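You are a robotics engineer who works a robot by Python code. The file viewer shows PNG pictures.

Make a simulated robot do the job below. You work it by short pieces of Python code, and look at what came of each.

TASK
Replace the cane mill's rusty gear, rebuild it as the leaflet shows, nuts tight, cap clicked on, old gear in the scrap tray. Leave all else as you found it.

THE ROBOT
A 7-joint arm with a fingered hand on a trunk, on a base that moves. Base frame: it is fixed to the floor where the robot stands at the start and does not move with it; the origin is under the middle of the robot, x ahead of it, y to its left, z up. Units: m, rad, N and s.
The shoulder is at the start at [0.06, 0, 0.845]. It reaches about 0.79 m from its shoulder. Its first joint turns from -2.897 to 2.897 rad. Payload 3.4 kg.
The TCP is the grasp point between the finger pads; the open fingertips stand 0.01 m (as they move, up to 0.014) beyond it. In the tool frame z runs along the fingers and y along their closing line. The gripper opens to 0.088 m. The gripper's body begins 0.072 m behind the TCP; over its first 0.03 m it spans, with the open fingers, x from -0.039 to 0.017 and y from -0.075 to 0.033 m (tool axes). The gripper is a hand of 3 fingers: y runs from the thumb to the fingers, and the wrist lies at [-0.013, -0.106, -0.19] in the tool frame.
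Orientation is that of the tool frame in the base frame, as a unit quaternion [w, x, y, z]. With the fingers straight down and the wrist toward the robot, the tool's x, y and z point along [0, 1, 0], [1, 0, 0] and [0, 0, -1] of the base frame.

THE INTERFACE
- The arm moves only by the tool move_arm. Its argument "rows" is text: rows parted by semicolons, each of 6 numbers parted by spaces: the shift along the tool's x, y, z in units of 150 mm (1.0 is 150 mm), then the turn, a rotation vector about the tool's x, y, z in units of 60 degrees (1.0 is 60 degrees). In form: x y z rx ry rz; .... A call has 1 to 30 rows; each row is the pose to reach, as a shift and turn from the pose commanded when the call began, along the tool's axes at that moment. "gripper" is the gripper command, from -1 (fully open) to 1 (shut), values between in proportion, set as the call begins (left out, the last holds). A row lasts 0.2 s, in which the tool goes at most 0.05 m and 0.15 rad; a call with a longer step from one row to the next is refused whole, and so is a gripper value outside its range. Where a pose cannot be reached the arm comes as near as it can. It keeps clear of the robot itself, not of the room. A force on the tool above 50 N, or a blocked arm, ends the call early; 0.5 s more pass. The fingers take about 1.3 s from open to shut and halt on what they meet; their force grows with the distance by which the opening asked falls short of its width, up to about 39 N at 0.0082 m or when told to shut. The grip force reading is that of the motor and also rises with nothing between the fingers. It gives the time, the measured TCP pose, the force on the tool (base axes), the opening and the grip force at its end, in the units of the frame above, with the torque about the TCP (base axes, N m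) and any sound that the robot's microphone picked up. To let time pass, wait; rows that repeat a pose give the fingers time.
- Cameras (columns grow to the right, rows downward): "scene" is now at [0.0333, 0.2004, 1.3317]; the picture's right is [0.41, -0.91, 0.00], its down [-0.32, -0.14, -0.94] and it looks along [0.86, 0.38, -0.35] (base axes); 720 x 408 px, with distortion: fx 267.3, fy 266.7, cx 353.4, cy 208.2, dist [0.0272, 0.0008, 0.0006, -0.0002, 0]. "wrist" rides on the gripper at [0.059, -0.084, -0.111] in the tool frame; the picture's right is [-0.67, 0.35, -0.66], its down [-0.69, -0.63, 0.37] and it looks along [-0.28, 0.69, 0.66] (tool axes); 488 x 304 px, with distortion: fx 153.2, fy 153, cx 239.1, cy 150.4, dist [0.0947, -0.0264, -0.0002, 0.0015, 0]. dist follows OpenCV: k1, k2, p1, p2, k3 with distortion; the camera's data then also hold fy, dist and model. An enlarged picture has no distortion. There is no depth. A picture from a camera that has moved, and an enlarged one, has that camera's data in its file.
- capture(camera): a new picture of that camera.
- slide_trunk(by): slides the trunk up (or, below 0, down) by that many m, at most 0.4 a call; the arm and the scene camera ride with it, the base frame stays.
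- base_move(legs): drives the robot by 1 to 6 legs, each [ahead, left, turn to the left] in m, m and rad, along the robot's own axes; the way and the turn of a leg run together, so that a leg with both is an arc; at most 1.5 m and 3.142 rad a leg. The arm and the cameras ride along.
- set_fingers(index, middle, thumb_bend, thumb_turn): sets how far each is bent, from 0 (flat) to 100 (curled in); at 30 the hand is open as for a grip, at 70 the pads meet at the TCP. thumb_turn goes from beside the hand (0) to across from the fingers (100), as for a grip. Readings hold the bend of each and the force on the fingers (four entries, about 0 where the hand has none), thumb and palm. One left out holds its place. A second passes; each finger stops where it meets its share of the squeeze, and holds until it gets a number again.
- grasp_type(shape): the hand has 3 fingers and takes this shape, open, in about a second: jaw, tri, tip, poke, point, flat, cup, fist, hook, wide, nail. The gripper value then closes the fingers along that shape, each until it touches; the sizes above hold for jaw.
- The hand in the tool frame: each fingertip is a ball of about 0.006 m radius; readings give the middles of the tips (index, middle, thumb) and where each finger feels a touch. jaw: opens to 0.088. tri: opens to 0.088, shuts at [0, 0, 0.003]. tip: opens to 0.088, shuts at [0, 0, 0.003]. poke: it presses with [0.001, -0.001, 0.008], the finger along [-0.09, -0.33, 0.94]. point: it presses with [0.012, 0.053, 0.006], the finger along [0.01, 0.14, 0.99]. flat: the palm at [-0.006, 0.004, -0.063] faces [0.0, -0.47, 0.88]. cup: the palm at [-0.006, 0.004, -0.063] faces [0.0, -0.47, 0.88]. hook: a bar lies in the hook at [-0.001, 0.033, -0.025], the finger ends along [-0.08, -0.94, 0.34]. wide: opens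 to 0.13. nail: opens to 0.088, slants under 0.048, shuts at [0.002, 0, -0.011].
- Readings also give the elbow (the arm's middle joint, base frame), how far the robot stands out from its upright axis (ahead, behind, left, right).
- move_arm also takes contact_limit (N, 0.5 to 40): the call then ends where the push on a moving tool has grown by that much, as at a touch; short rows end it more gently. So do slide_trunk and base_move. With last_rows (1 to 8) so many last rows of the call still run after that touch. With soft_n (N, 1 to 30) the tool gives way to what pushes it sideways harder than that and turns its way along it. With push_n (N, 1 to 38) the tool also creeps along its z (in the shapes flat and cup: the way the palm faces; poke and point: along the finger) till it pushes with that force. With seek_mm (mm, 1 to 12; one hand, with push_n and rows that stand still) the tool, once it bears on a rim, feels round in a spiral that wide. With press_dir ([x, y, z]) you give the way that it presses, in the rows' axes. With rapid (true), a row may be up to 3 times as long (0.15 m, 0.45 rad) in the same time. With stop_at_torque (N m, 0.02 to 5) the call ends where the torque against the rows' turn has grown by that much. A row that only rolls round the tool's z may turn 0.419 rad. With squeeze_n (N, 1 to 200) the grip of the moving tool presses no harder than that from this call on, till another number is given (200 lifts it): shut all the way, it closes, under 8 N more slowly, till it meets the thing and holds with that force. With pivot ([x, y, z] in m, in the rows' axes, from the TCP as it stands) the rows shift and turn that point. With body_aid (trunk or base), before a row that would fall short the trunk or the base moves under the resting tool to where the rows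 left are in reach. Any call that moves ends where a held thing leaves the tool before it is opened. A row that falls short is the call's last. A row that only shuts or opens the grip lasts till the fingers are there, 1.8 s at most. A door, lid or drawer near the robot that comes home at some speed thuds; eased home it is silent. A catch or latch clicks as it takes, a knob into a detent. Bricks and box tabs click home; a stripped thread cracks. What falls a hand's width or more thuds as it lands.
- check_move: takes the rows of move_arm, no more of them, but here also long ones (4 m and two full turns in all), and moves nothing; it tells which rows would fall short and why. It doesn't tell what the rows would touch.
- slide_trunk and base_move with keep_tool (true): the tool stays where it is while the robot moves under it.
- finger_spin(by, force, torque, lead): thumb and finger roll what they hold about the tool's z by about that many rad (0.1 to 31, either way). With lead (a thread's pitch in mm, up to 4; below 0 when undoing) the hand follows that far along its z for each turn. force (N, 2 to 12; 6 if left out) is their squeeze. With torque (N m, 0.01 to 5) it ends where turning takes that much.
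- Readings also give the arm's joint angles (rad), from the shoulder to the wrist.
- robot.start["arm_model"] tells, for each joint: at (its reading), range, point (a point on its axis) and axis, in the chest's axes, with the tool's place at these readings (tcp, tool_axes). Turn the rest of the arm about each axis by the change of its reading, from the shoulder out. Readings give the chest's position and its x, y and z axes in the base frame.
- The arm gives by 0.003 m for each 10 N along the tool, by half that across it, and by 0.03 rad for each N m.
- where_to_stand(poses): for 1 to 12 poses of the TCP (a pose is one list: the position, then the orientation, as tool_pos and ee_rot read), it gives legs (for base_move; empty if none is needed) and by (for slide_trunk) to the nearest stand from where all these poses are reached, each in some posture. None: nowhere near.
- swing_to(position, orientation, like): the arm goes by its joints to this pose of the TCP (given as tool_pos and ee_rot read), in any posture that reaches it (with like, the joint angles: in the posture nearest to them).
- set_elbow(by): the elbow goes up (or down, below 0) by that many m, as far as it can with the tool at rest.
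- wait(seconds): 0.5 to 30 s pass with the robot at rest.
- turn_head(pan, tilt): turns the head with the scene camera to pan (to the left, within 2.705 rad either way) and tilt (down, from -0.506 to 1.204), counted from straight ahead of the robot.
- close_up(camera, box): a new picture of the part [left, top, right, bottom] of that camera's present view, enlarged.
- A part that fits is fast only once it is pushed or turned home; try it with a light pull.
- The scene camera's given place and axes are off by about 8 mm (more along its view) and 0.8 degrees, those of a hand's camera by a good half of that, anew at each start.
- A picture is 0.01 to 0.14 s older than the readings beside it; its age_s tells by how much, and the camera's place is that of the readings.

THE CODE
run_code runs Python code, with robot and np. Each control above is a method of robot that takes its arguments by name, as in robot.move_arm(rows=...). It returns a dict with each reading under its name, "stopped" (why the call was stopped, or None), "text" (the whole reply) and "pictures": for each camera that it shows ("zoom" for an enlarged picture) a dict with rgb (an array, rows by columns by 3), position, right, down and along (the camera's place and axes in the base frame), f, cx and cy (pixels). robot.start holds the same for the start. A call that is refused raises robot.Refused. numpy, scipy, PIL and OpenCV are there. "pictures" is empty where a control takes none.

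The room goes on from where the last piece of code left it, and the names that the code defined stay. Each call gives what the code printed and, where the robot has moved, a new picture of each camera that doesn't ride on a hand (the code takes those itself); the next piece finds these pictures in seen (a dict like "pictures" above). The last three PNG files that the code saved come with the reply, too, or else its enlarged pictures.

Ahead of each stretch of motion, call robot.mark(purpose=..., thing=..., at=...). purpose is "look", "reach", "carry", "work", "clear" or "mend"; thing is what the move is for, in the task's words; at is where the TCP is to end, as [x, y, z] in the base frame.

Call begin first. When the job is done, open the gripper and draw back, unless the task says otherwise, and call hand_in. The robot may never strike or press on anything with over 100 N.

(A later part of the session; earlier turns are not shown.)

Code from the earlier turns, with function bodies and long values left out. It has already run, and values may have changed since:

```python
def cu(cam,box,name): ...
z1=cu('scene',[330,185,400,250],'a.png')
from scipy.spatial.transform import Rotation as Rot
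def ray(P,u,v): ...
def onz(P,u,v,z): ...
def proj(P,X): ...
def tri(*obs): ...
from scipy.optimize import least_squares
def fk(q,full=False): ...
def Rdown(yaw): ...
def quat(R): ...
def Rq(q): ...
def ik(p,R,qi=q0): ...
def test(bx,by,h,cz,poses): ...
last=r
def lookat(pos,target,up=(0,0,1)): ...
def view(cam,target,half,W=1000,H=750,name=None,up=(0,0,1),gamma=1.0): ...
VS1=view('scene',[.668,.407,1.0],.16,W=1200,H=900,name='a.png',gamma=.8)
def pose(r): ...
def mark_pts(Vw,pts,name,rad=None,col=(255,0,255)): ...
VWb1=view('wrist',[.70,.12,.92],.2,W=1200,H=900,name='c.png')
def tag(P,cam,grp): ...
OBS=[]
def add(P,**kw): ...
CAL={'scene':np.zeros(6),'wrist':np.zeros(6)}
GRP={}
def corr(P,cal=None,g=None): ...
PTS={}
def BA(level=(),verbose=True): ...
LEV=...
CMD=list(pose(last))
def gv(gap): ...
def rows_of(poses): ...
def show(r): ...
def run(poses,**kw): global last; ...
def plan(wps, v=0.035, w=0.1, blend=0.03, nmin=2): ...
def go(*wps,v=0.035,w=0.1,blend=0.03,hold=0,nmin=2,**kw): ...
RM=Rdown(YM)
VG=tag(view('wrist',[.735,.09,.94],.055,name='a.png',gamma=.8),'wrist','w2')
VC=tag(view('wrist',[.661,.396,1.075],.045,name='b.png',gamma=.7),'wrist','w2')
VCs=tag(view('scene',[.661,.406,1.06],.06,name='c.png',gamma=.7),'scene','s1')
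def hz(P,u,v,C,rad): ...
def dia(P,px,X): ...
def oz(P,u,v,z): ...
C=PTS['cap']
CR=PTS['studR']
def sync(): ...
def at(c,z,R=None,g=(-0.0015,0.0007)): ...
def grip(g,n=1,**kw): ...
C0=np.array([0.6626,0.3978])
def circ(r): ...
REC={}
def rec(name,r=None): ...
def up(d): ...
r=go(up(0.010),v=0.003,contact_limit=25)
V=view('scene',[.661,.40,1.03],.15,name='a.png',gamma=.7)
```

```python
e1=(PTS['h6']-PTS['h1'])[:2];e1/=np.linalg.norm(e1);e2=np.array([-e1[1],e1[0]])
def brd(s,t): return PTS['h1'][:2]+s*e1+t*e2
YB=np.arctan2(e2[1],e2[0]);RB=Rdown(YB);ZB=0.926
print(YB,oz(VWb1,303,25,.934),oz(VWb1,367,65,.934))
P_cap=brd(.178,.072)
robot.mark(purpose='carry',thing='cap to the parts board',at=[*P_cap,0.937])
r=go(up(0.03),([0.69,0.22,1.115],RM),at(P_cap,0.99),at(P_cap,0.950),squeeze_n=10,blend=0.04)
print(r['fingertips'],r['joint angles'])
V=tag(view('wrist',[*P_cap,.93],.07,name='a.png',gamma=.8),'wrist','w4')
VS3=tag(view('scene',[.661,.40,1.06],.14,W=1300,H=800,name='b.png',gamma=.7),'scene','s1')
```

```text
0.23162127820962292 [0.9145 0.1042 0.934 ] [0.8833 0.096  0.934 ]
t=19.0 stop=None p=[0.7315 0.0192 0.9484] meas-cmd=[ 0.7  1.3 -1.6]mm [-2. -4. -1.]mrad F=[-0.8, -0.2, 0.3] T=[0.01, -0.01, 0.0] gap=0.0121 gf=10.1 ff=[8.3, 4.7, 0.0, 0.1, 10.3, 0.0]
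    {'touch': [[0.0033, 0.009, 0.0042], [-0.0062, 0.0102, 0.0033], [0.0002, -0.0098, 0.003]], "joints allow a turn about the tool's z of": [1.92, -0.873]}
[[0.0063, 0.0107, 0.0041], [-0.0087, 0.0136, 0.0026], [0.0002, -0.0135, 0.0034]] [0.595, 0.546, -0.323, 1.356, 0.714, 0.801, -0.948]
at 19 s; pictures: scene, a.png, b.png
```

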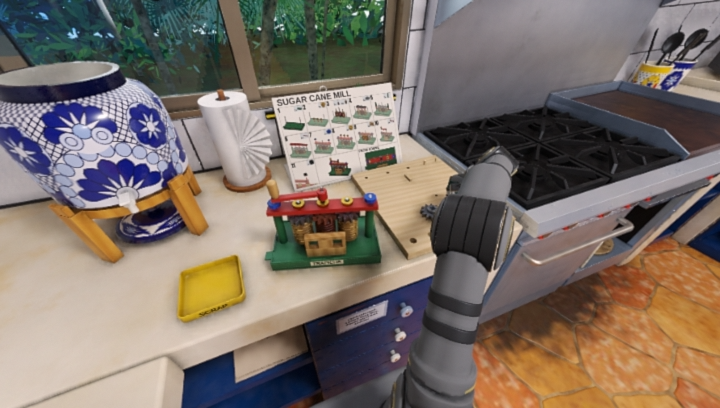

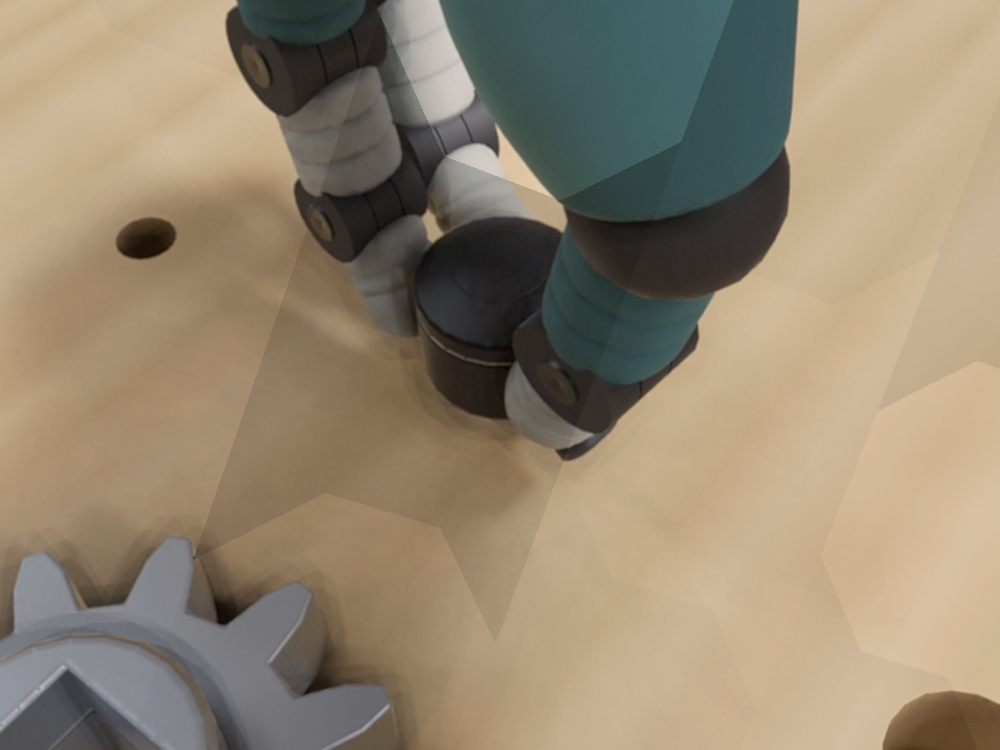

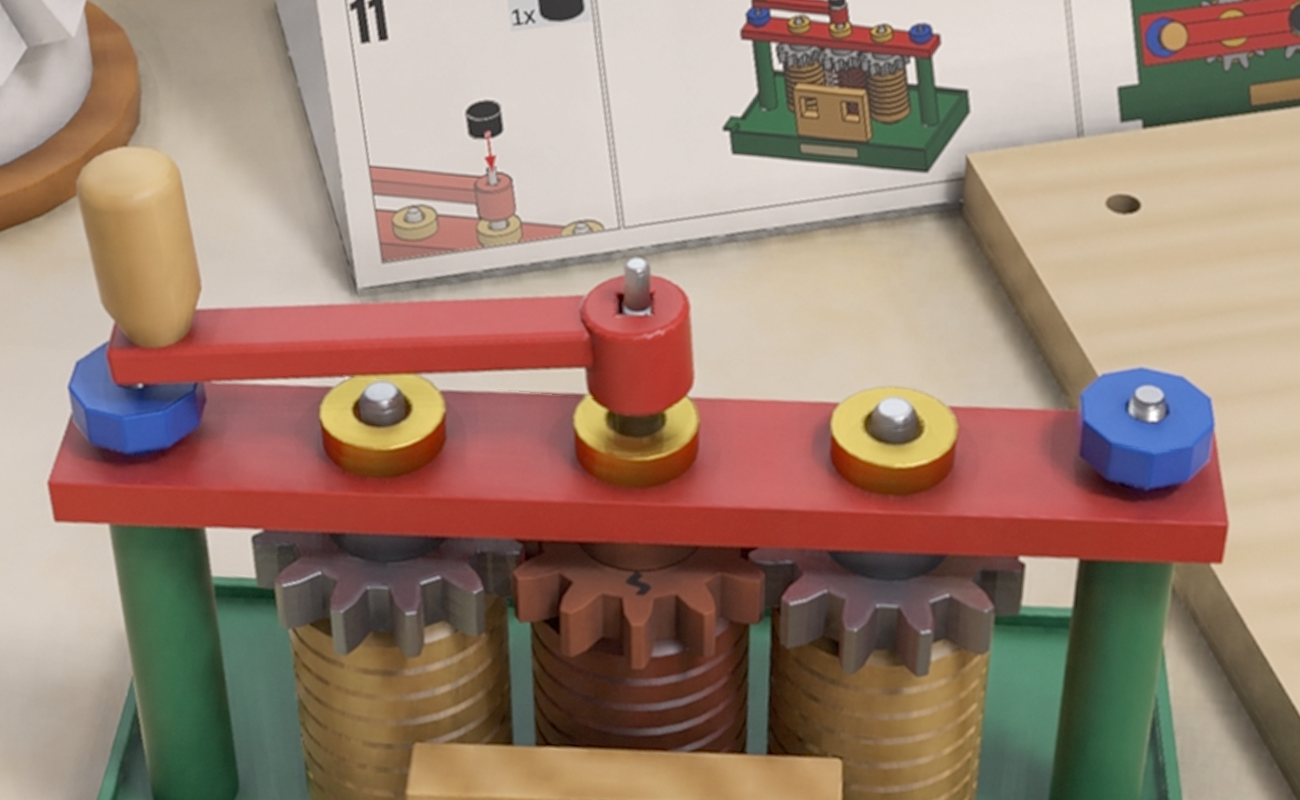

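```python
print('pin top',hz(VS3,637,264,C0,0),'dia',dia(VS3,27,[*C0,1.095]),'sq',dia(VS3,38,[*C0,1.084]))
VG2=tag(view('wrist',[.713,.086,.94],.05,name='a.png',gamma=.8),'wrist','w4')
r=go(up(-0.017),v=0.004,contact_limit=3)
rec('cap_park')
V=tag(view('wrist',[*P_cap,.935],.04,name='b.png',gamma=.7),'wrist','w5')
```

```text
pin top 1.0959 dia 0.0058 sq 0.0082
t=20.9 stop=stopped in row 6: the force on the tool changed by as much as was asked; the commanded pose now lies on the row's line, as far along as the tool got p=[0.731  0.0198 0.9362] meas-cmd=[0.2 1.9 3.2]mm [ 1. -4. -1.]mrad F=[-0.1, 0.0, 1.7] T=[0.01, -0.01, 0.0] gap=0.0125 gf=9.5 ff=[8.6, 5.1, 0.0, 0.0, 10.4, 0.1]
    {'touch': [[0.0047, 0.0094, 0.0039], [-0.0061, 0.0092, 0.0036], [-0.0005, -0.0104, 0.0032]], "joints allow a turn about the tool's z of": [1.92, -0.873], 'stopped in row 6': "the force on the tool changed by as much as was asked; the commanded pose now lies on the row's line, as far along as the tool got"}
cap_park centre in tool [-0.0005  0.0002] rad 0.0106 world [0.7312 0.0193 0.9326]
at 21 s; pictures: scene, a.png, b.png
```

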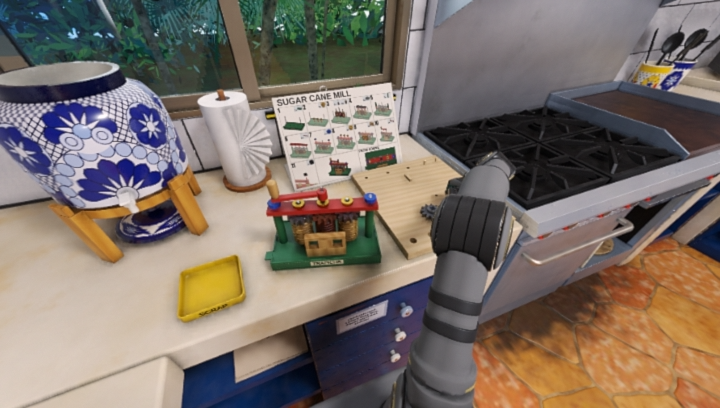

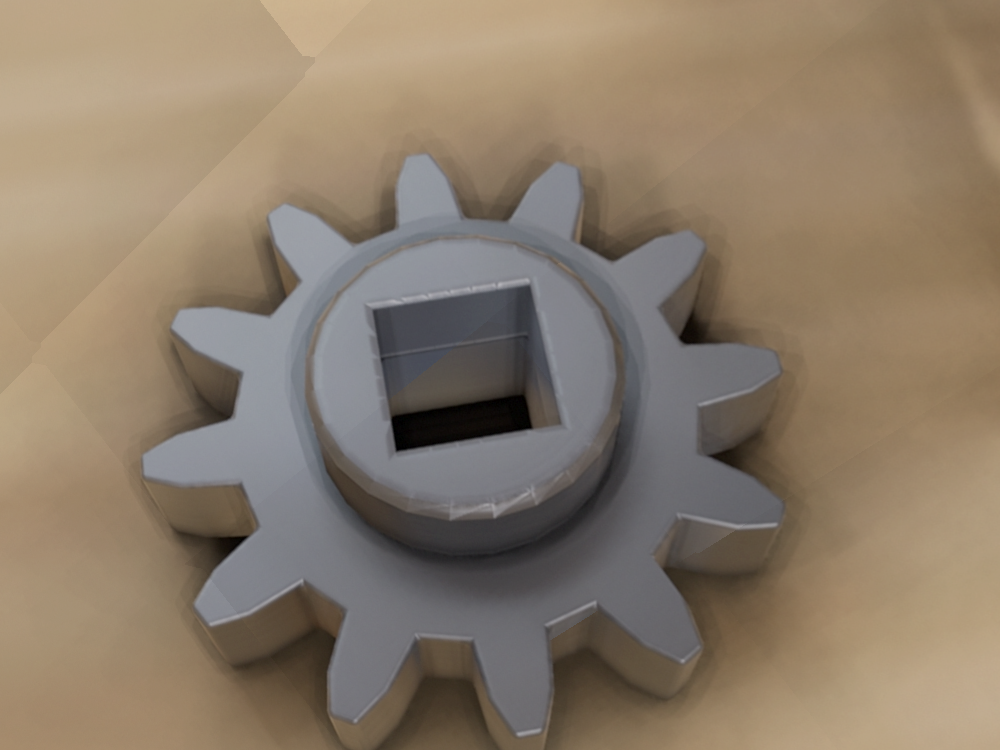

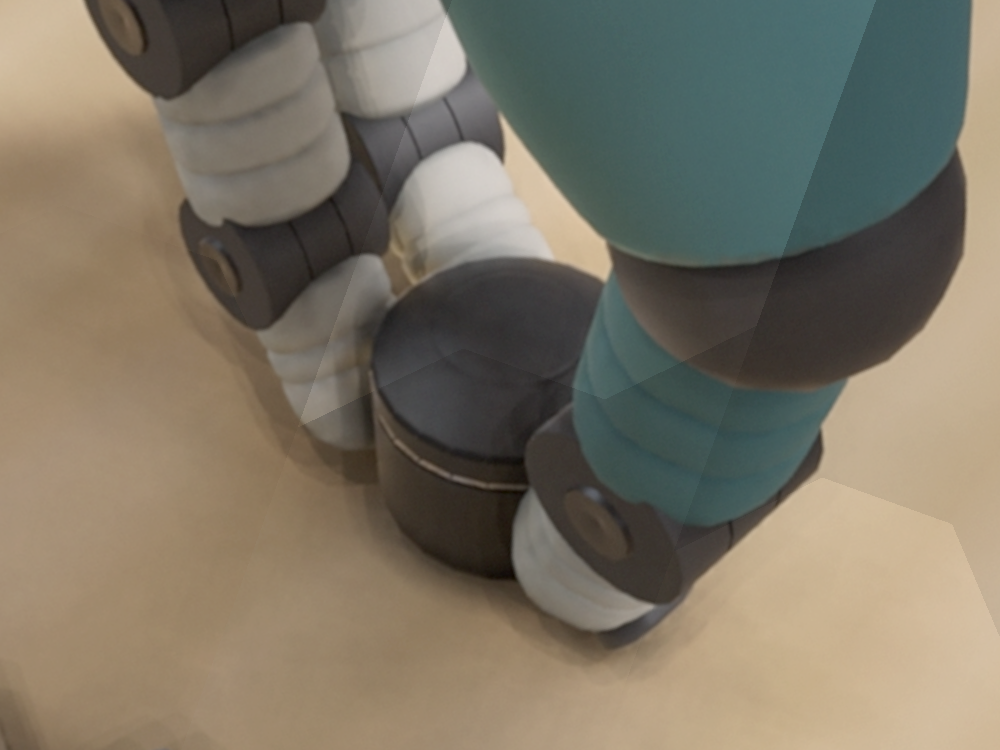

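```python
robot.mark(purpose='clear',thing='cap',at=list(CMD[0]+[0,0,.05]))
r=grip(gv(0.038))
Vcp=tag(view('wrist',[*P_cap,.935],.04,name='a.png',gamma=.7),'wrist','w5b')
robot.mark(purpose='reach',thing='crank',at=[*C0,1.078])
C0=np.array([0.6620,0.3977])
r=go(up(0.06),([0.69,0.22,1.125],RM),at(C0,1.135),at(C0,1.112),blend=0.04)
V6=tag(view('wrist',[.655,.40,1.06],.15,W=1300,H=900,name='b.png',gamma=.8),'wrist','w6')
```

```text
t=22.6 stop=None p=[0.731  0.0198 0.9357] meas-cmd=[ 0.   0.  -0.5]mm [-1. -1. -1.]mrad F=[0.1, 0.6, -0.5] T=[0.0, 0.01, -0.01] gap=0.0393 gf=0.1 ff=[0.1, 0.1, 0.0, 0.0, 0.0, 0.1]
    {'mean force': [0.23, -0.09, 0.57], "joints allow a turn about the tool's z of": [1.92, -0.873]}
   tips [[0.0049, 0.0252, 0.0024], [-0.0082, 0.025, 0.0032], [0.001, -0.0252, 0.0022]]
t=27.4 stop=None p=[0.6601 0.3971 1.1128] meas-cmd=[-1.3 -2.1  0.8]mm [-2. -4. -1.]mrad F=[0.2, 0.3, -0.4] T=[0.03, 0.01, -0.01] gap=0.0392 gf=0.2 ff=[0.0, 0.1, 0.1, 0.1, 0.1, 0.0]
    {"joints allow a turn about the tool's z of": [1.396, -1.92]}
at 27 s; pictures: scene, a.png, b.png
```

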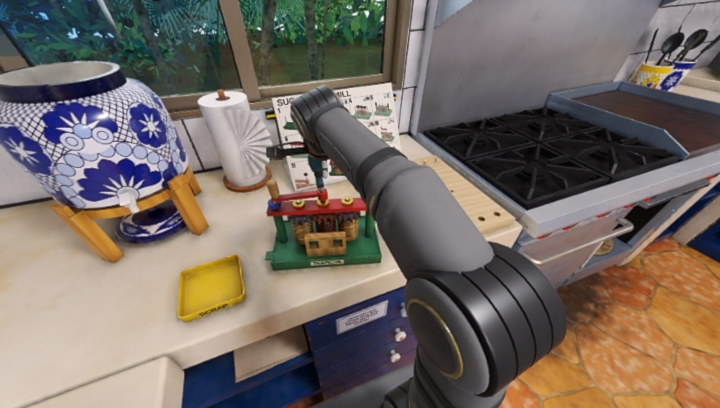

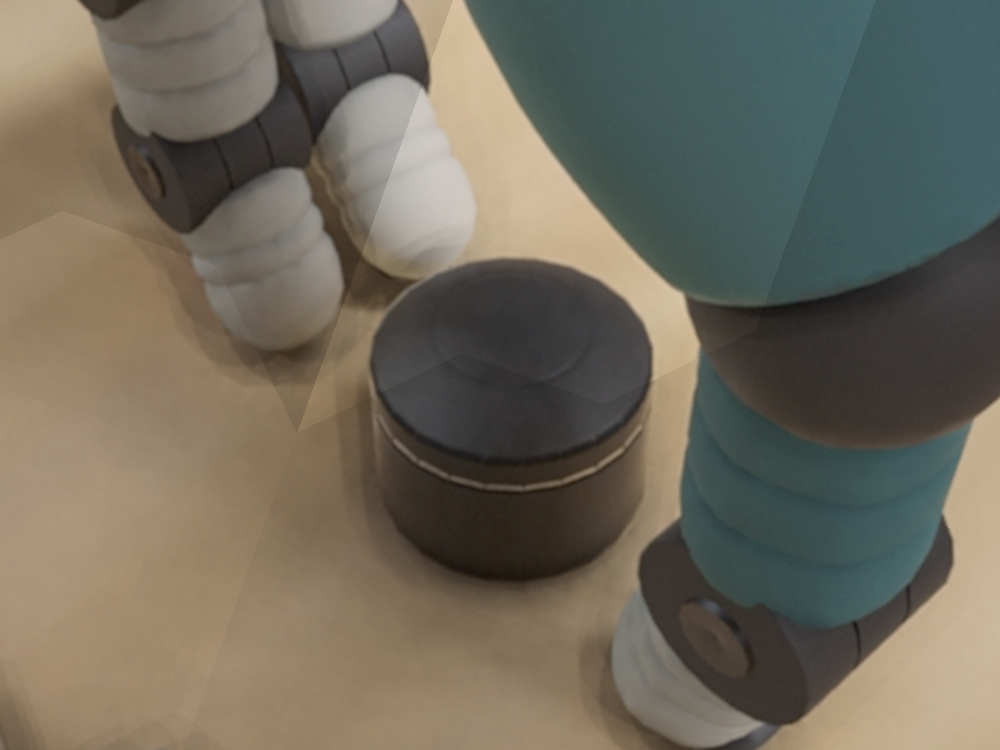

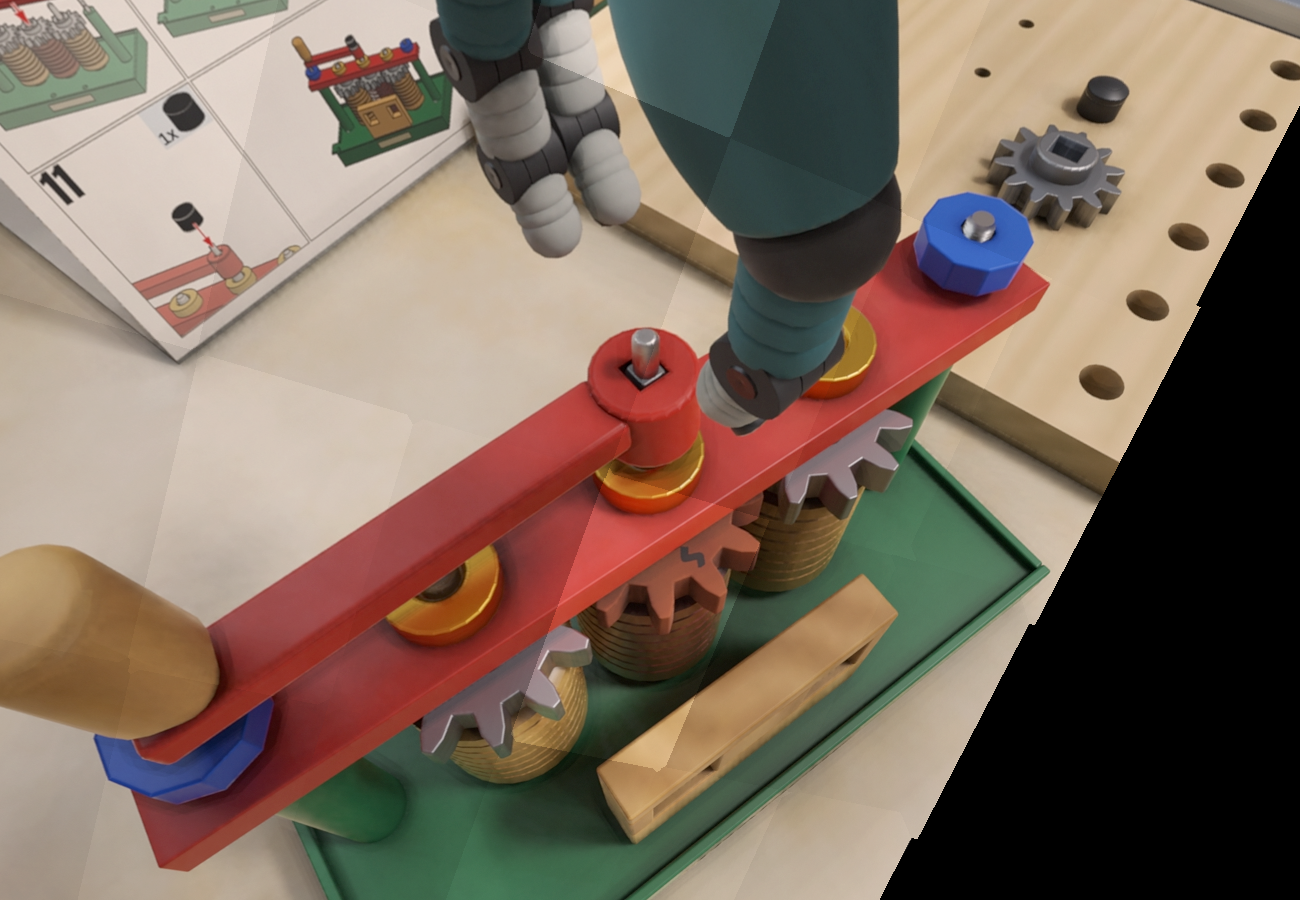

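```python
add(V6,brFL=(160,866),brFR=(1049,284),studR=(981,219),pin=(645,335),fpBL=(597,771),fpBR=(864,574),fpFR=(897,613),rimFR=(1049,571),h1=(1101,381),h2=(1147,305),h3=(1188,236),h4=(1225,175),h5=(1258,120))
add(VS3,pin=(637,264),brFL=(49,483),brFR=(1228,523),studR=(1148,393),shR=(896,408),shL=(379,391))
add(VG,q1=(683,306),q2=(832,320),q3=(813,408),q4=(664,393))
Q=corr(VG2)
print([oz(VG2,*uv,.947) for uv in[(365,303),(535,277),(568,427),(390,457)]])
V6b=tag(view('wrist',[*C0,1.08],.03,name='a.png',gamma=.7),'wrist','w6')
```

```text
[array([0.7192, 0.0997, 0.947 ]), array([0.723 , 0.0832, 0.947 ]), array([0.7068, 0.0795, 0.947 ]), array([0.7029, 0.0958, 0.947 ])]
at 27 s; pictures: a.png
```

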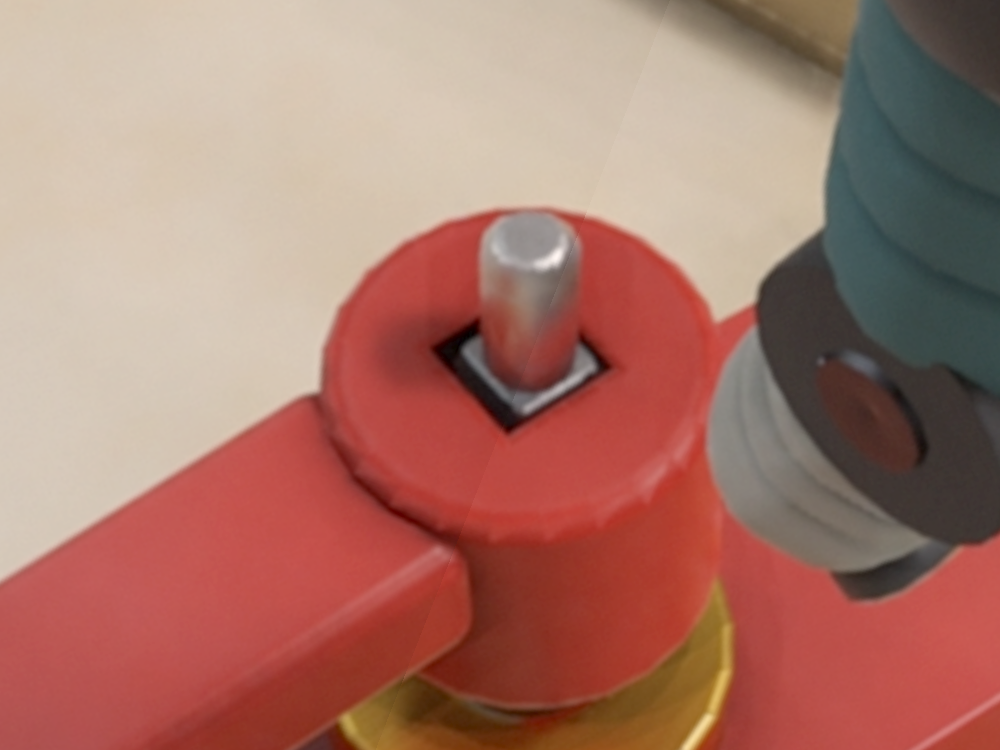

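```python
add(VG2,q4=(365,303),q1=(535,277),q2=(568,427),q3=(390,457))
add(V6b,pin=(530,236))
LEV.append(['q1','q2','q3','q4'])
BA(LEV)
print('hub top centre',oz(V6b,519,368,1.0835), 'sq',[oz(V6b,*uv,1.0835) for uv in[(432,347),(508,434),(611,366)]])
```

```text
cost 67.87479006901626 364
{'scene': array([ 0.0058,  0.006 , -0.0143,  0.0093,  0.0006,  0.0076]), 'wrist': array([ 0.0009, -0.0016,  0.0003,  0.0053,  0.001 , -0.0003])} [0.0013 0.0011 0.0011 0.0018 0.0021 0.0015 0.0005 0.0005 0.0009 0.0016 0.0016 0.0015]
s0 [-0.4082  0.2039  0.2939 -0.5972 -0.4651  0.0152]
s1 [ 0.0288 -0.3987 -0.3611  0.7554 -0.0134 -0.3198]
w0 [-0.1751  0.1393 -0.3742 -0.2514  1.2812  0.0586]
w1 [-0.048  -0.5933  0.9739  1.2514 -1.0586  0.289 ]
w2 [ 0.1509  0.5185 -0.2985 -0.6141  0.0204 -0.1601]
w4 [ 0.3594  0.1764 -0.2085  0.1805 -0.0608 -0.1548]
w6 [-0.1067 -0.304   0.1189 -0.2097  0.0365  0.0406]
baseFR [0.5775 0.2681 0.9057] [1.6521 1.0994 1.7903]
bdBL [0.9564 0.2872 0.9265] [1.5997 1.0042 1.0152]
bdFL [0.5768 0.2    0.9263] [0.9196 0.7101 1.0026]
bdFLb [0.5778 0.1984 0.9021] [1.7094 0.9506 1.8106]
brBR [0.6718 0.2673 1.0453] [0.8112 0.5201 0.8146]
brFL [0.6521 0.5279 1.0454] [0.8603 0.5905 0.8116]
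brFLb [0.6525 0.5285 1.034 ] [1.0309 0.6683 1.039 ]
brFR [0.6347 0.27   1.0451] [0.7496 0.5119 0.7526]
brFRb [0.6352 0.2695 1.0335] [0.8294 0.5113 0.888 ]
cap [0.6624 0.3978 1.1035] [0.7501 0.4284 0.6934]
fpBL [0.621  0.4484 0.9939] [0.8242 0.5297 0.9337]
fpBR [0.6145 0.3532 0.9946] [0.7789 0.4996 0.8725]
fpFL [0.6062 0.4494 0.9936] [0.9079 0.5673 1.0293]
fpFR [0.5996 0.3543 0.994 ] [0.7746 0.4989 0.8787]
fpFRb [0.6005 0.3541 0.9285] [0.9654 0.5811 1.3336]
h1 [0.6198 0.173  0.9267] [0.8532 0.6654 0.9654]
h2 [0.6325 0.1184 0.9266] [0.8831 0.7601 0.9841]
h3 [0.6452 0.0641 0.9265] [0.9545 0.9201 0.9903]
h4 [0.6579 0.0097 0.9266] [0.9677 0.9604 0.9949]
h5 [ 0.6705 -0.0445  0.9266] [1.0494 1.0732 1.0025]
h6 [ 0.6835 -0.0991  0.9265] [1.1529 1.1999 1.0066]
hb1 [0.9278 0.2399 0.9266] [1.4892 0.9853 1.0134]
hb2 [0.947  0.1592 0.9266] [1.4585 1.008  1.0147]
hb3 [0.9655 0.0785 0.9266] [1.9205 1.3586 1.0152]
pin [0.6622 0.3974 1.0962] [0.8015 0.4686 0.7771]
q1 [0.7209 0.0837 0.951 ] [0.9308 0.829  0.9946]
q2 [0.705  0.0801 0.9512] [0.9032 0.8423 1.0156]
q3 [0.7014 0.0958 0.9515] [0.8789 0.7884 0.9763]
q4 [0.717  0.0994 0.9516] [0.9013 0.7805 0.9572]
rimBR [0.7267 0.2599 0.9332] [1.7142 1.0171 1.0783]
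rimFL [0.597  0.5368 0.9332] [0.9655 0.7244 1.0648]
rimFR [0.579  0.269  0.9331] [0.8234 0.6251 1.013 ]
shL [0.667  0.4549 1.0584] [1.074  0.543  0.8691]
shR [0.659  0.3409 1.0585] [0.8427 0.4694 0.8062]
sp1 [0.6151 0.5527 0.9285] [1.1109 0.7972 1.4272]
sp2 [0.6411 0.5516 0.927 ] [1.1997 0.8375 1.5037]
studR [0.655  0.2863 1.0648] [0.7355 0.4732 0.7229]
big w1 fpFR (651, 789) [-0.1015 -3.5497]
big w0 bdFL (311, 247) [-1.7365 -1.9762]
hub top centre [0.6628 0.3977 1.0835] sq [array([0.6672, 0.4008, 1.0835]), array([0.6594, 0.4012, 1.0835]), array([0.6595, 0.3933, 1.0835])]
at 27 s; pictures: none, as the robot has not moved
```

```python
def sync(k=0.7,kr=0.6):
    p,R=pose(last);CMD[0]=CMD[0]+k*(p-CMD[0]);CMD[1]=Rot.from_rotvec(kr*Rot.from_matrix(R@CMD[1].T).as_rotvec()).as_matrix()@CMD[1]
C0=np.array([0.6623,0.3977]);G0=(-0.0012,0.0)
def at(c,z,R=None,g=None):
    R=RM if R is None else R;g=G0 if g is None else g
    p=np.array([c[0],c[1],z])-R@np.array([g[0],g[1],0]);return (p,R)
sync()
r=go(at(C0,1.0785),v=0.015)
r=grip(1,n=2,squeeze_n=15)
rec('crank_on')
V7=tag(view('wrist',[.66,.44,1.07],.09,name='a.png',gamma=.8),'wrist','w7')
V7s=tag(view('scene',[.661,.44,1.07],.09,name='b.png',gamma=.7),'scene','s1')
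```

```text
t=28.5 stop=None p=[0.6623 0.3969 1.0805] meas-cmd=[-0.1 -2.   2. ]mm [-2. -4. -1.]mrad F=[0.2, -0.1, 0.4] T=[0.0, 0.0, -0.02] gap=0.0392 gf=0.1 ff=[0.0, 0.0, 0.0, 0.0, 0.0, 0.0]
    {"joints allow a turn about the tool's z of": [1.571, -2.094]}
t=30.4 stop=None p=[0.6624 0.3968 1.0802] meas-cmd=[ 0.  -2.1  1.7]mm [-2. -4. -1.]mrad F=[0.7, 0.4, 0.1] T=[0.0, -0.05, 0.02] gap=0.0178 gf=10.5 ff=[6.9, 2.4, 0.0, 0.0, 9.0, 0.1]
    {'mean force': [0.14, -0.13, 0.24], 'touch': [[0.0037, 0.0109, 0.0031], [-0.0068, 0.0077, 0.003], [0.0004, -0.0135, 0.0024]], "joints allow a turn about the tool's z of": [1.571, -2.094]}
   tips [[0.0047, 0.0131, 0.0034], [-0.0087, 0.0115, 0.0036], [0.0001, -0.0164, 0.002]]
crank_on centre in tool [ 0.0017 -0.0012] rad 0.0123 world [0.6613 0.3985 1.0774]
at 30 s; pictures: scene, a.png, b.png
```

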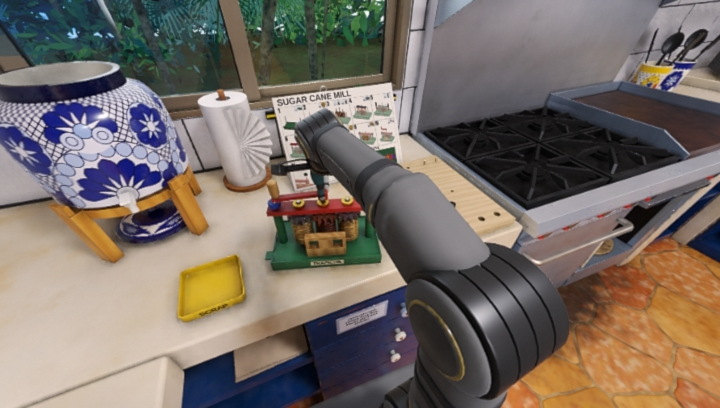

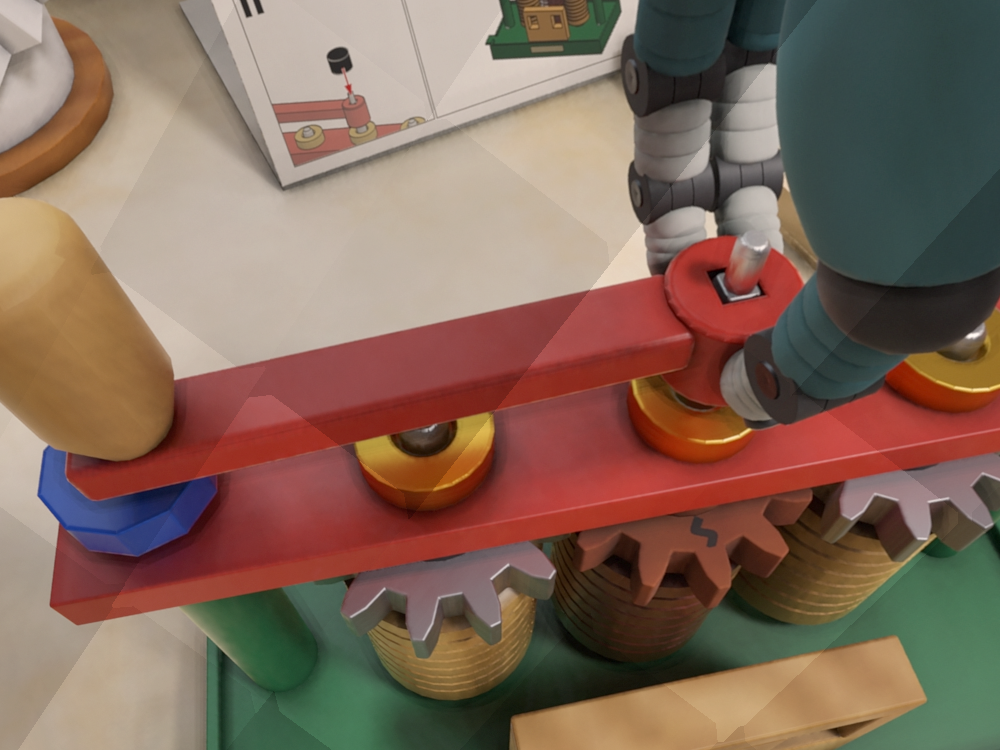

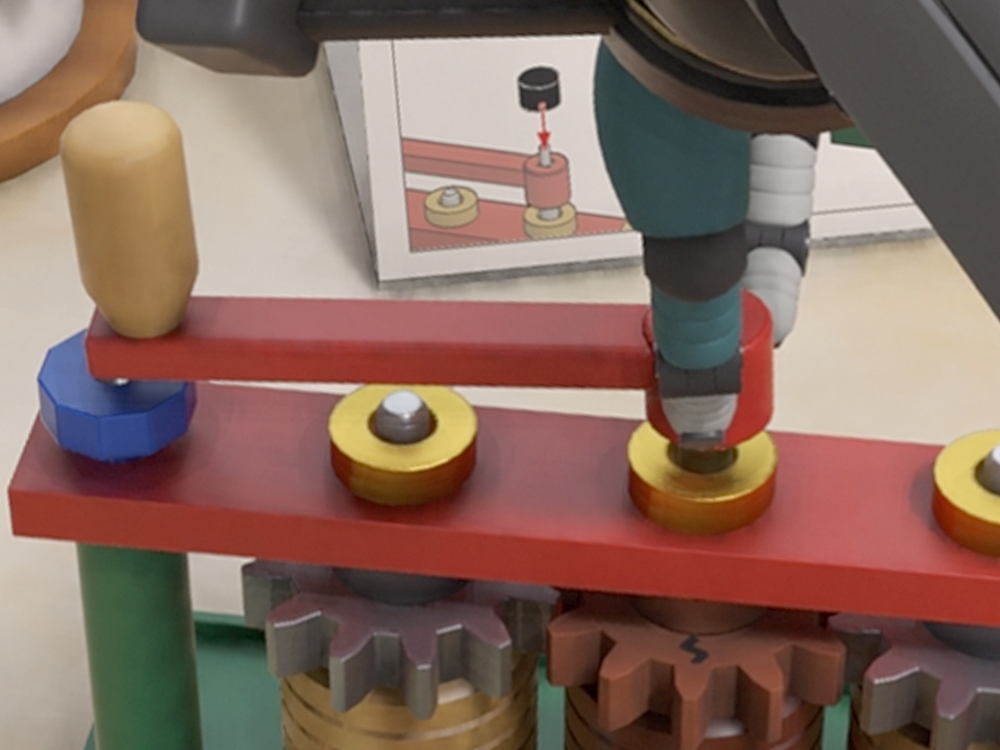

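```python
def pnp(P,verbose=True,**obs):
    def f(g):
        Q=corr(P,g=g)
        return np.concatenate([(proj(Q,PTS[k])-uv)/(P['f']*.0003/np.linalg.norm(PTS[k]-P['position'])) for k,uv in obs.items()]+[g[:3]/.001,g[3:]/.003])
    s=least_squares(f,np.zeros(6),x_scale=.001);GRP[P['grp']]=s.x
    p=pose(last)[0];dp=s.x[:3]+np.cross(s.x[3:],p-P['position'])
    if verbose:print('pnp',s.x*1000,'TCP shift mm',dp*1000,'res',s.fun[:-6].round(1))
    return dp
pnp(V7,brFL=(50,606),pin=(753,241),fpBL=(511,717),fpBR=(893,635),fpFR=(926,702))
print(V7['position'],pose(last)[0]+pose(last)[1]@[0.059,-0.084,-0.111])
robot.mark(purpose='carry',thing='crank off the shaft',at=list(CMD[0]+[0,0,.045]))
r=go(up(0.042),v=0.008,contact_limit=8)
V8=tag(view('wrist',[.66,.44,1.11],.09,name='a.png',gamma=.8),'wrist','w8')
V8s=tag(view('scene',[.661,.44,1.09],.09,name='b.png',gamma=.7),'scene','s1')
```

```text
pnp [ 1.0018 -0.6335  0.6942 -1.99    1.2538 -1.4113] TCP shift mm [ 0.7728 -0.9662  0.7215] res [ 1.1 -0.1 -0.4 -1.6 -1.   1.   2.2  1.4 -1.8 -1. ]
[0.5819 0.4612 1.1903] [0.5822 0.4617 1.1908]
t=32.7 stop=None p=[0.6628 0.3991 1.12  ] meas-cmd=[ 0.4  0.2 -0.5]mm [-3. -3. -1.]mrad F=[0.4, -0.7, -0.8] T=[-0.01, -0.05, 0.01] gap=0.0167 gf=14.8 ff=[8.4, 4.8, 0.0, 0.1, 12.7, 0.0]
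    {'touch': [[0.0049, 0.0102, 0.003], [-0.0063, 0.0084, 0.0038], [-0.001, -0.0127, 0.0019]], "joints allow a turn about the tool's z of": [1.396, -1.92]}
at 33 s; pictures: scene, a.png, b.png
```

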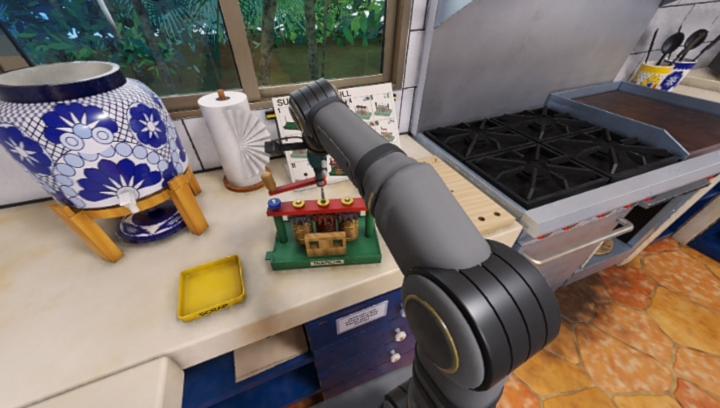

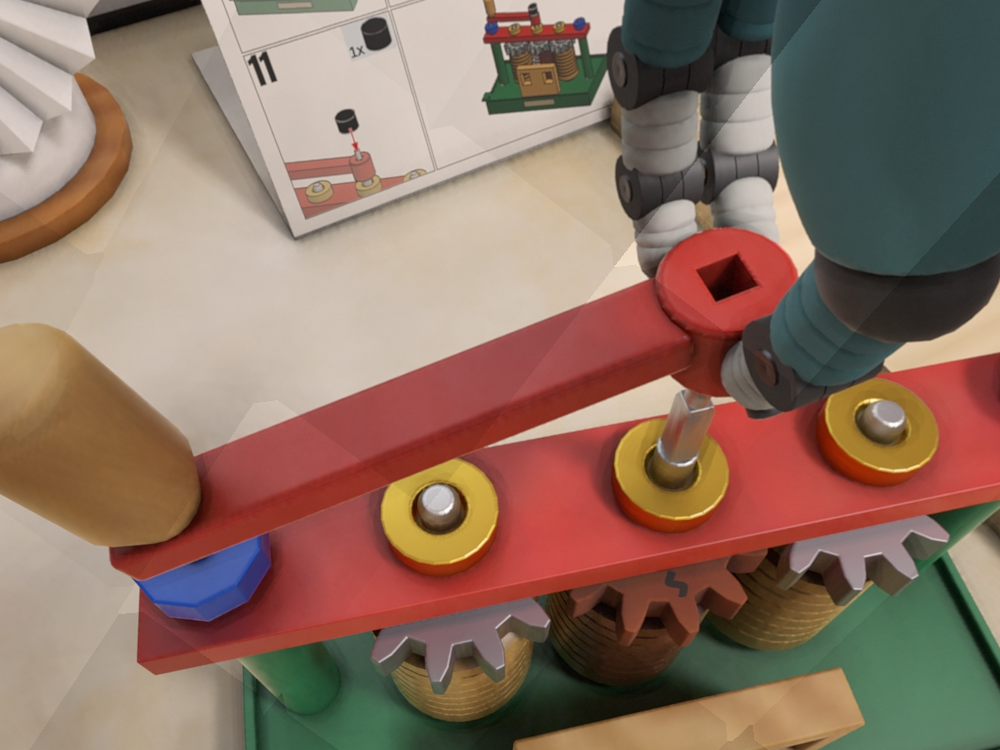

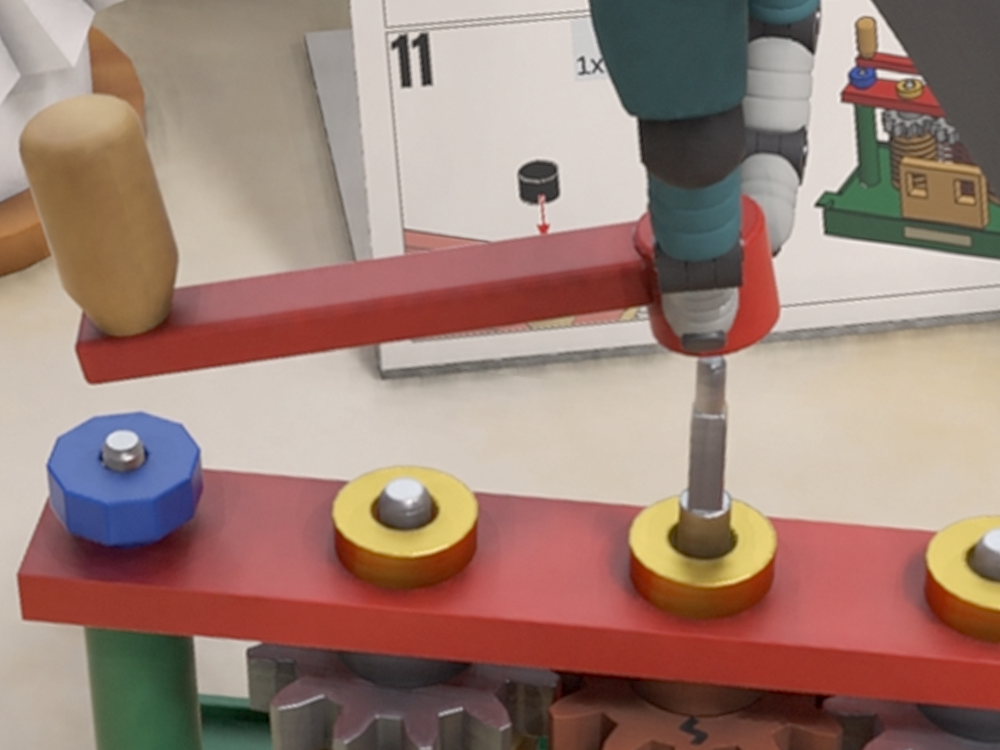

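```python
print(tri((corr(V8),131,571),(corr(V8s),77,348)),tri((corr(V8),141,580),(corr(V8s),90,384)))
print('shoulder z',hz(V8s,705,505,C0,0),'square top',hz(V8s,709,411,C0,0),'shaft dia',dia(V8s,53,[*C0,1.06]),'sq',dia(V8s,36,[*C0,1.07]))
add(V8s,studL=(122,441));add(z1,studL=(223,158))
P_cr=np.array([0.858,0.135])
robot.mark(purpose='carry',thing='crank to the parts board',at=[*P_cr,0.94])
r=go(([0.675,0.395,1.15],RM),([0.80,0.25,1.13],RM),at(P_cr,1.03),at(P_cr,0.985),v=0.03,blend=0.04)
V=tag(view('wrist',[.86,.18,.96],.09,name='a.png',gamma=.8),'wrist','w9')
Vs=tag(view('scene',[.86,.18,.96],.12,name='b.png',gamma=.8),'scene','s1')
```

```text
(array([0.6465, 0.5097, 1.1034]), [0.0013, 0.0013]) (array([0.6483, 0.5096, 1.0947]), [0.0001, 0.0001])
shoulder z 1.0615 square top 1.0837 shaft dia 0.01 sq 0.0068
t=37.2 stop=None p=[0.8604 0.1368 0.9847] meas-cmd=[ 2.3  0.6 -0.3]mm [ 4. -4.  9.]mrad F=[0.0, 0.5, -1.3] T=[-0.06, 0.02, 0.0] gap=0.0166 gf=15.7 ff=[8.8, 6.1, 0.0, 0.0, 13.2, 0.0]
    {'touch': [[0.004, 0.0093, 0.003], [-0.0073, 0.0089, 0.0047], [-0.0021, -0.0124, 0.0019]], "joints allow a turn about the tool's z of": [0.873, -0.175]}
at 37 s; pictures: scene, a.png, b.png
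```

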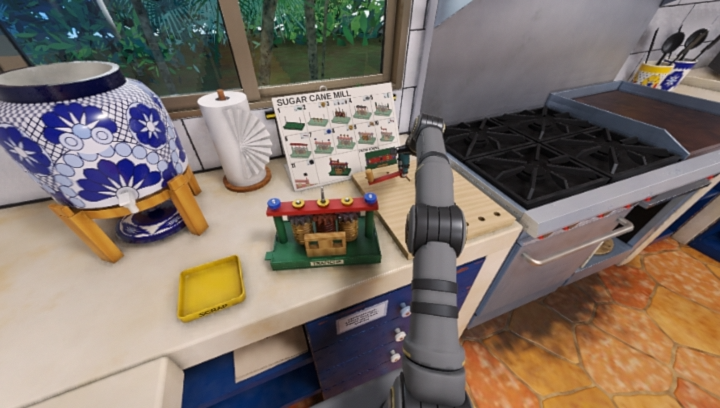

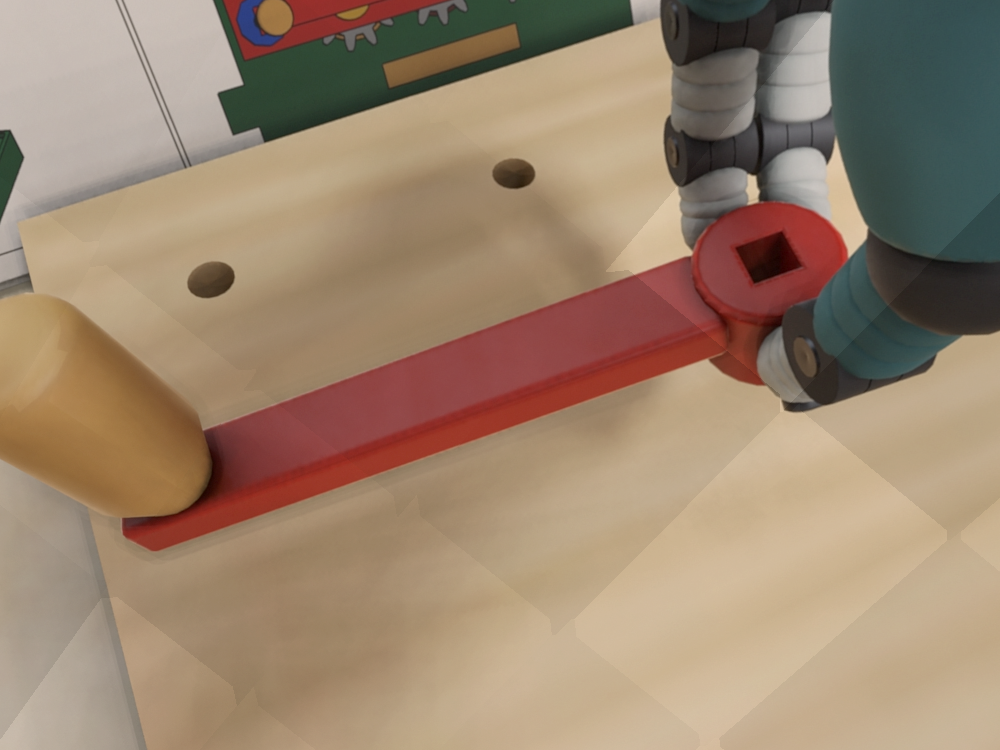

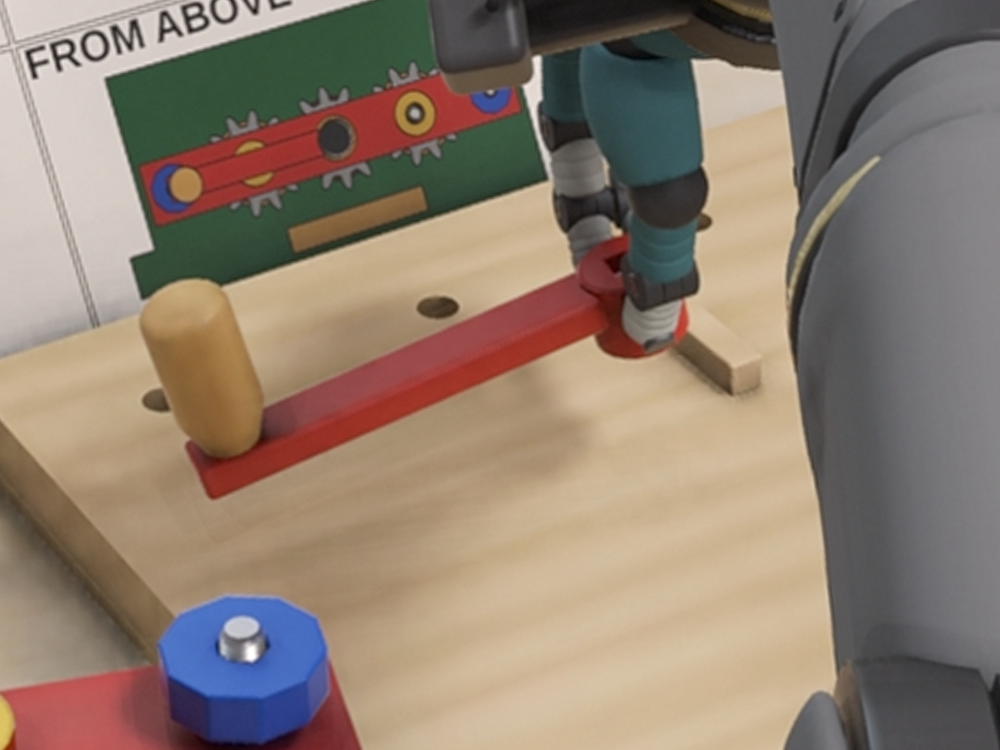

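```python
sync()
P_cr=np.array([0.857,0.128])
r=go(at(P_cr,0.958),v=0.012)
r=go(up(-0.019),v=0.004,contact_limit=3)
rec('crank_park')
Vs=tag(view('scene',[.86,.18,.94],.10,name='b.png',gamma=.8),'scene','s1')
```

```text
t=39.7 stop=None p=[0.8582 0.1293 0.9577] meas-cmd=[ 1.1  0.1 -0.3]mm [2. 4. 0.]mrad F=[0.5, -0.3, -0.8] T=[0.0, -0.04, -0.01] gap=0.0166 gf=14.8 ff=[9.0, 5.4, 0.0, 0.0, 13.0, 0.1]
    {'touch': [[0.0036, 0.0102, 0.0028], [-0.0081, 0.0081, 0.0044], [-0.001, -0.0127, 0.0023]], "joints allow a turn about the tool's z of": [0.873, -0.349]}
t=41.6 stop=stopped in row 7: the force on the tool changed by as much as was asked; the commanded pose now lies on the row's line, as far along as the tool got p=[0.8561 0.1298 0.9447] meas-cmd=[-1.   0.6  5.7]mm [3. 6. 0.]mrad F=[0.4, 0.9, 0.2] T=[0.02, -0.02, -0.02] gap=0.0166 gf=14.3 ff=[10.1, 4.7, 0.0, 0.0, 13.1, 0.1]
    {'touch': [[0.0042, 0.0102, 0.0032], [-0.0074, 0.0082, 0.0033], [-0.0003, -0.0129, 0.002]], "joints allow a turn about the tool's z of": [0.873, -0.349], 'stopped in row 7': "the force on the tool changed by as much as was asked; the commanded pose now lies on the row's line, as far along as the tool got"}
crank_park centre in tool [ 0.0002 -0.001 ] rad 0.0119 world [0.8551 0.13   0.9419]
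at 42 s; pictures: scene, b.png
```

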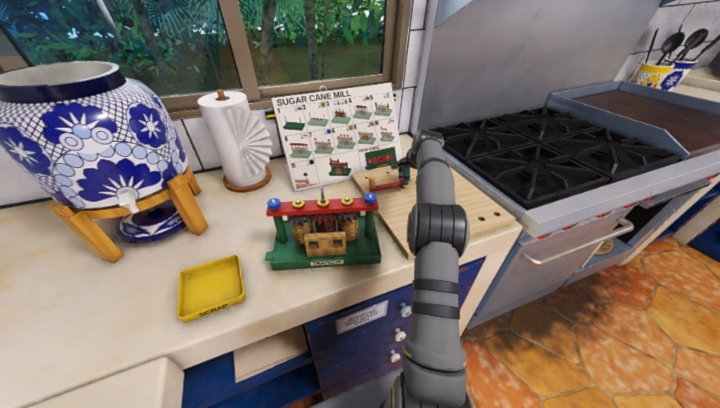

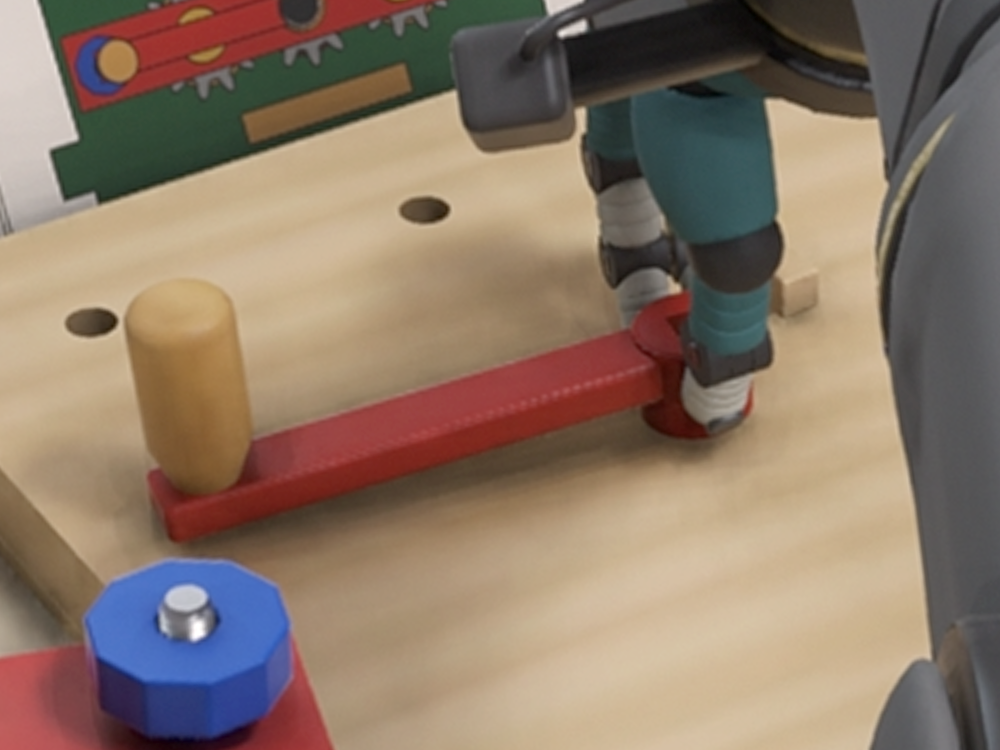

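```python
robot.mark(purpose='clear',thing='crank',at=list(CMD[0]+[0,0,.06]))
r=grip(gv(0.040))
Vcr=tag(view('wrist',[.855,.18,.94],.085,name='a.png',gamma=.8),'wrist','w10')
CRb=PTS['shR'][:2].copy();CLb=PTS['shL'][:2].copy()
robot.mark(purpose='reach',thing='right brass bush',at=[*CRb,1.055])
r=go(up(0.07),([0.78,0.22,1.09],RM),at(CRb,1.11),at(CRb,1.078),blend=0.04)
V11=tag(view('wrist',[.655,.36,1.05],.11,W=1200,H=900,name='b.png',gamma=.8),'wrist','w11')
Vcrs=tag(view('scene',[.86,.18,.94],.10,name='c.png',gamma=.8),'scene','s1')
```

```text
t=43.0 stop=None p=[0.8564 0.1282 0.9446] meas-cmd=[ 0.3 -1.6 -0.1]mm [3. 6. 0.]mrad F=[0.3, 0.6, 0.7] T=[-0.02, -0.01, 0.0] gap=0.0387 gf=0.0 ff=[0.0, 0.1, 0.0, 0.0, 0.0, 0.0]
    {'mean force': [0.18, 0.37, 0.34], "joints allow a turn about the tool's z of": [0.873, -0.349]}
   tips [[0.0049, 0.0256, 0.0027], [-0.0103, 0.0243, 0.0031], [-0.0004, -0.027, 0.0034]]
t=47.7 stop=None p=[0.6607 0.3424 1.0771] meas-cmd=[ 1.6  0.3 -0.9]mm [2. 4. 0.]mrad F=[-0.4, -0.5, -0.5] T=[-0.02, 0.0, -0.03] gap=0.0392 gf=0.0 ff=[0.0, 0.0, 0.0, 0.1, 0.1, 0.0]
    {"joints allow a turn about the tool's z of": [1.745, -2.094]}
at 48 s; pictures: scene, a.png, b.png, c.png
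```

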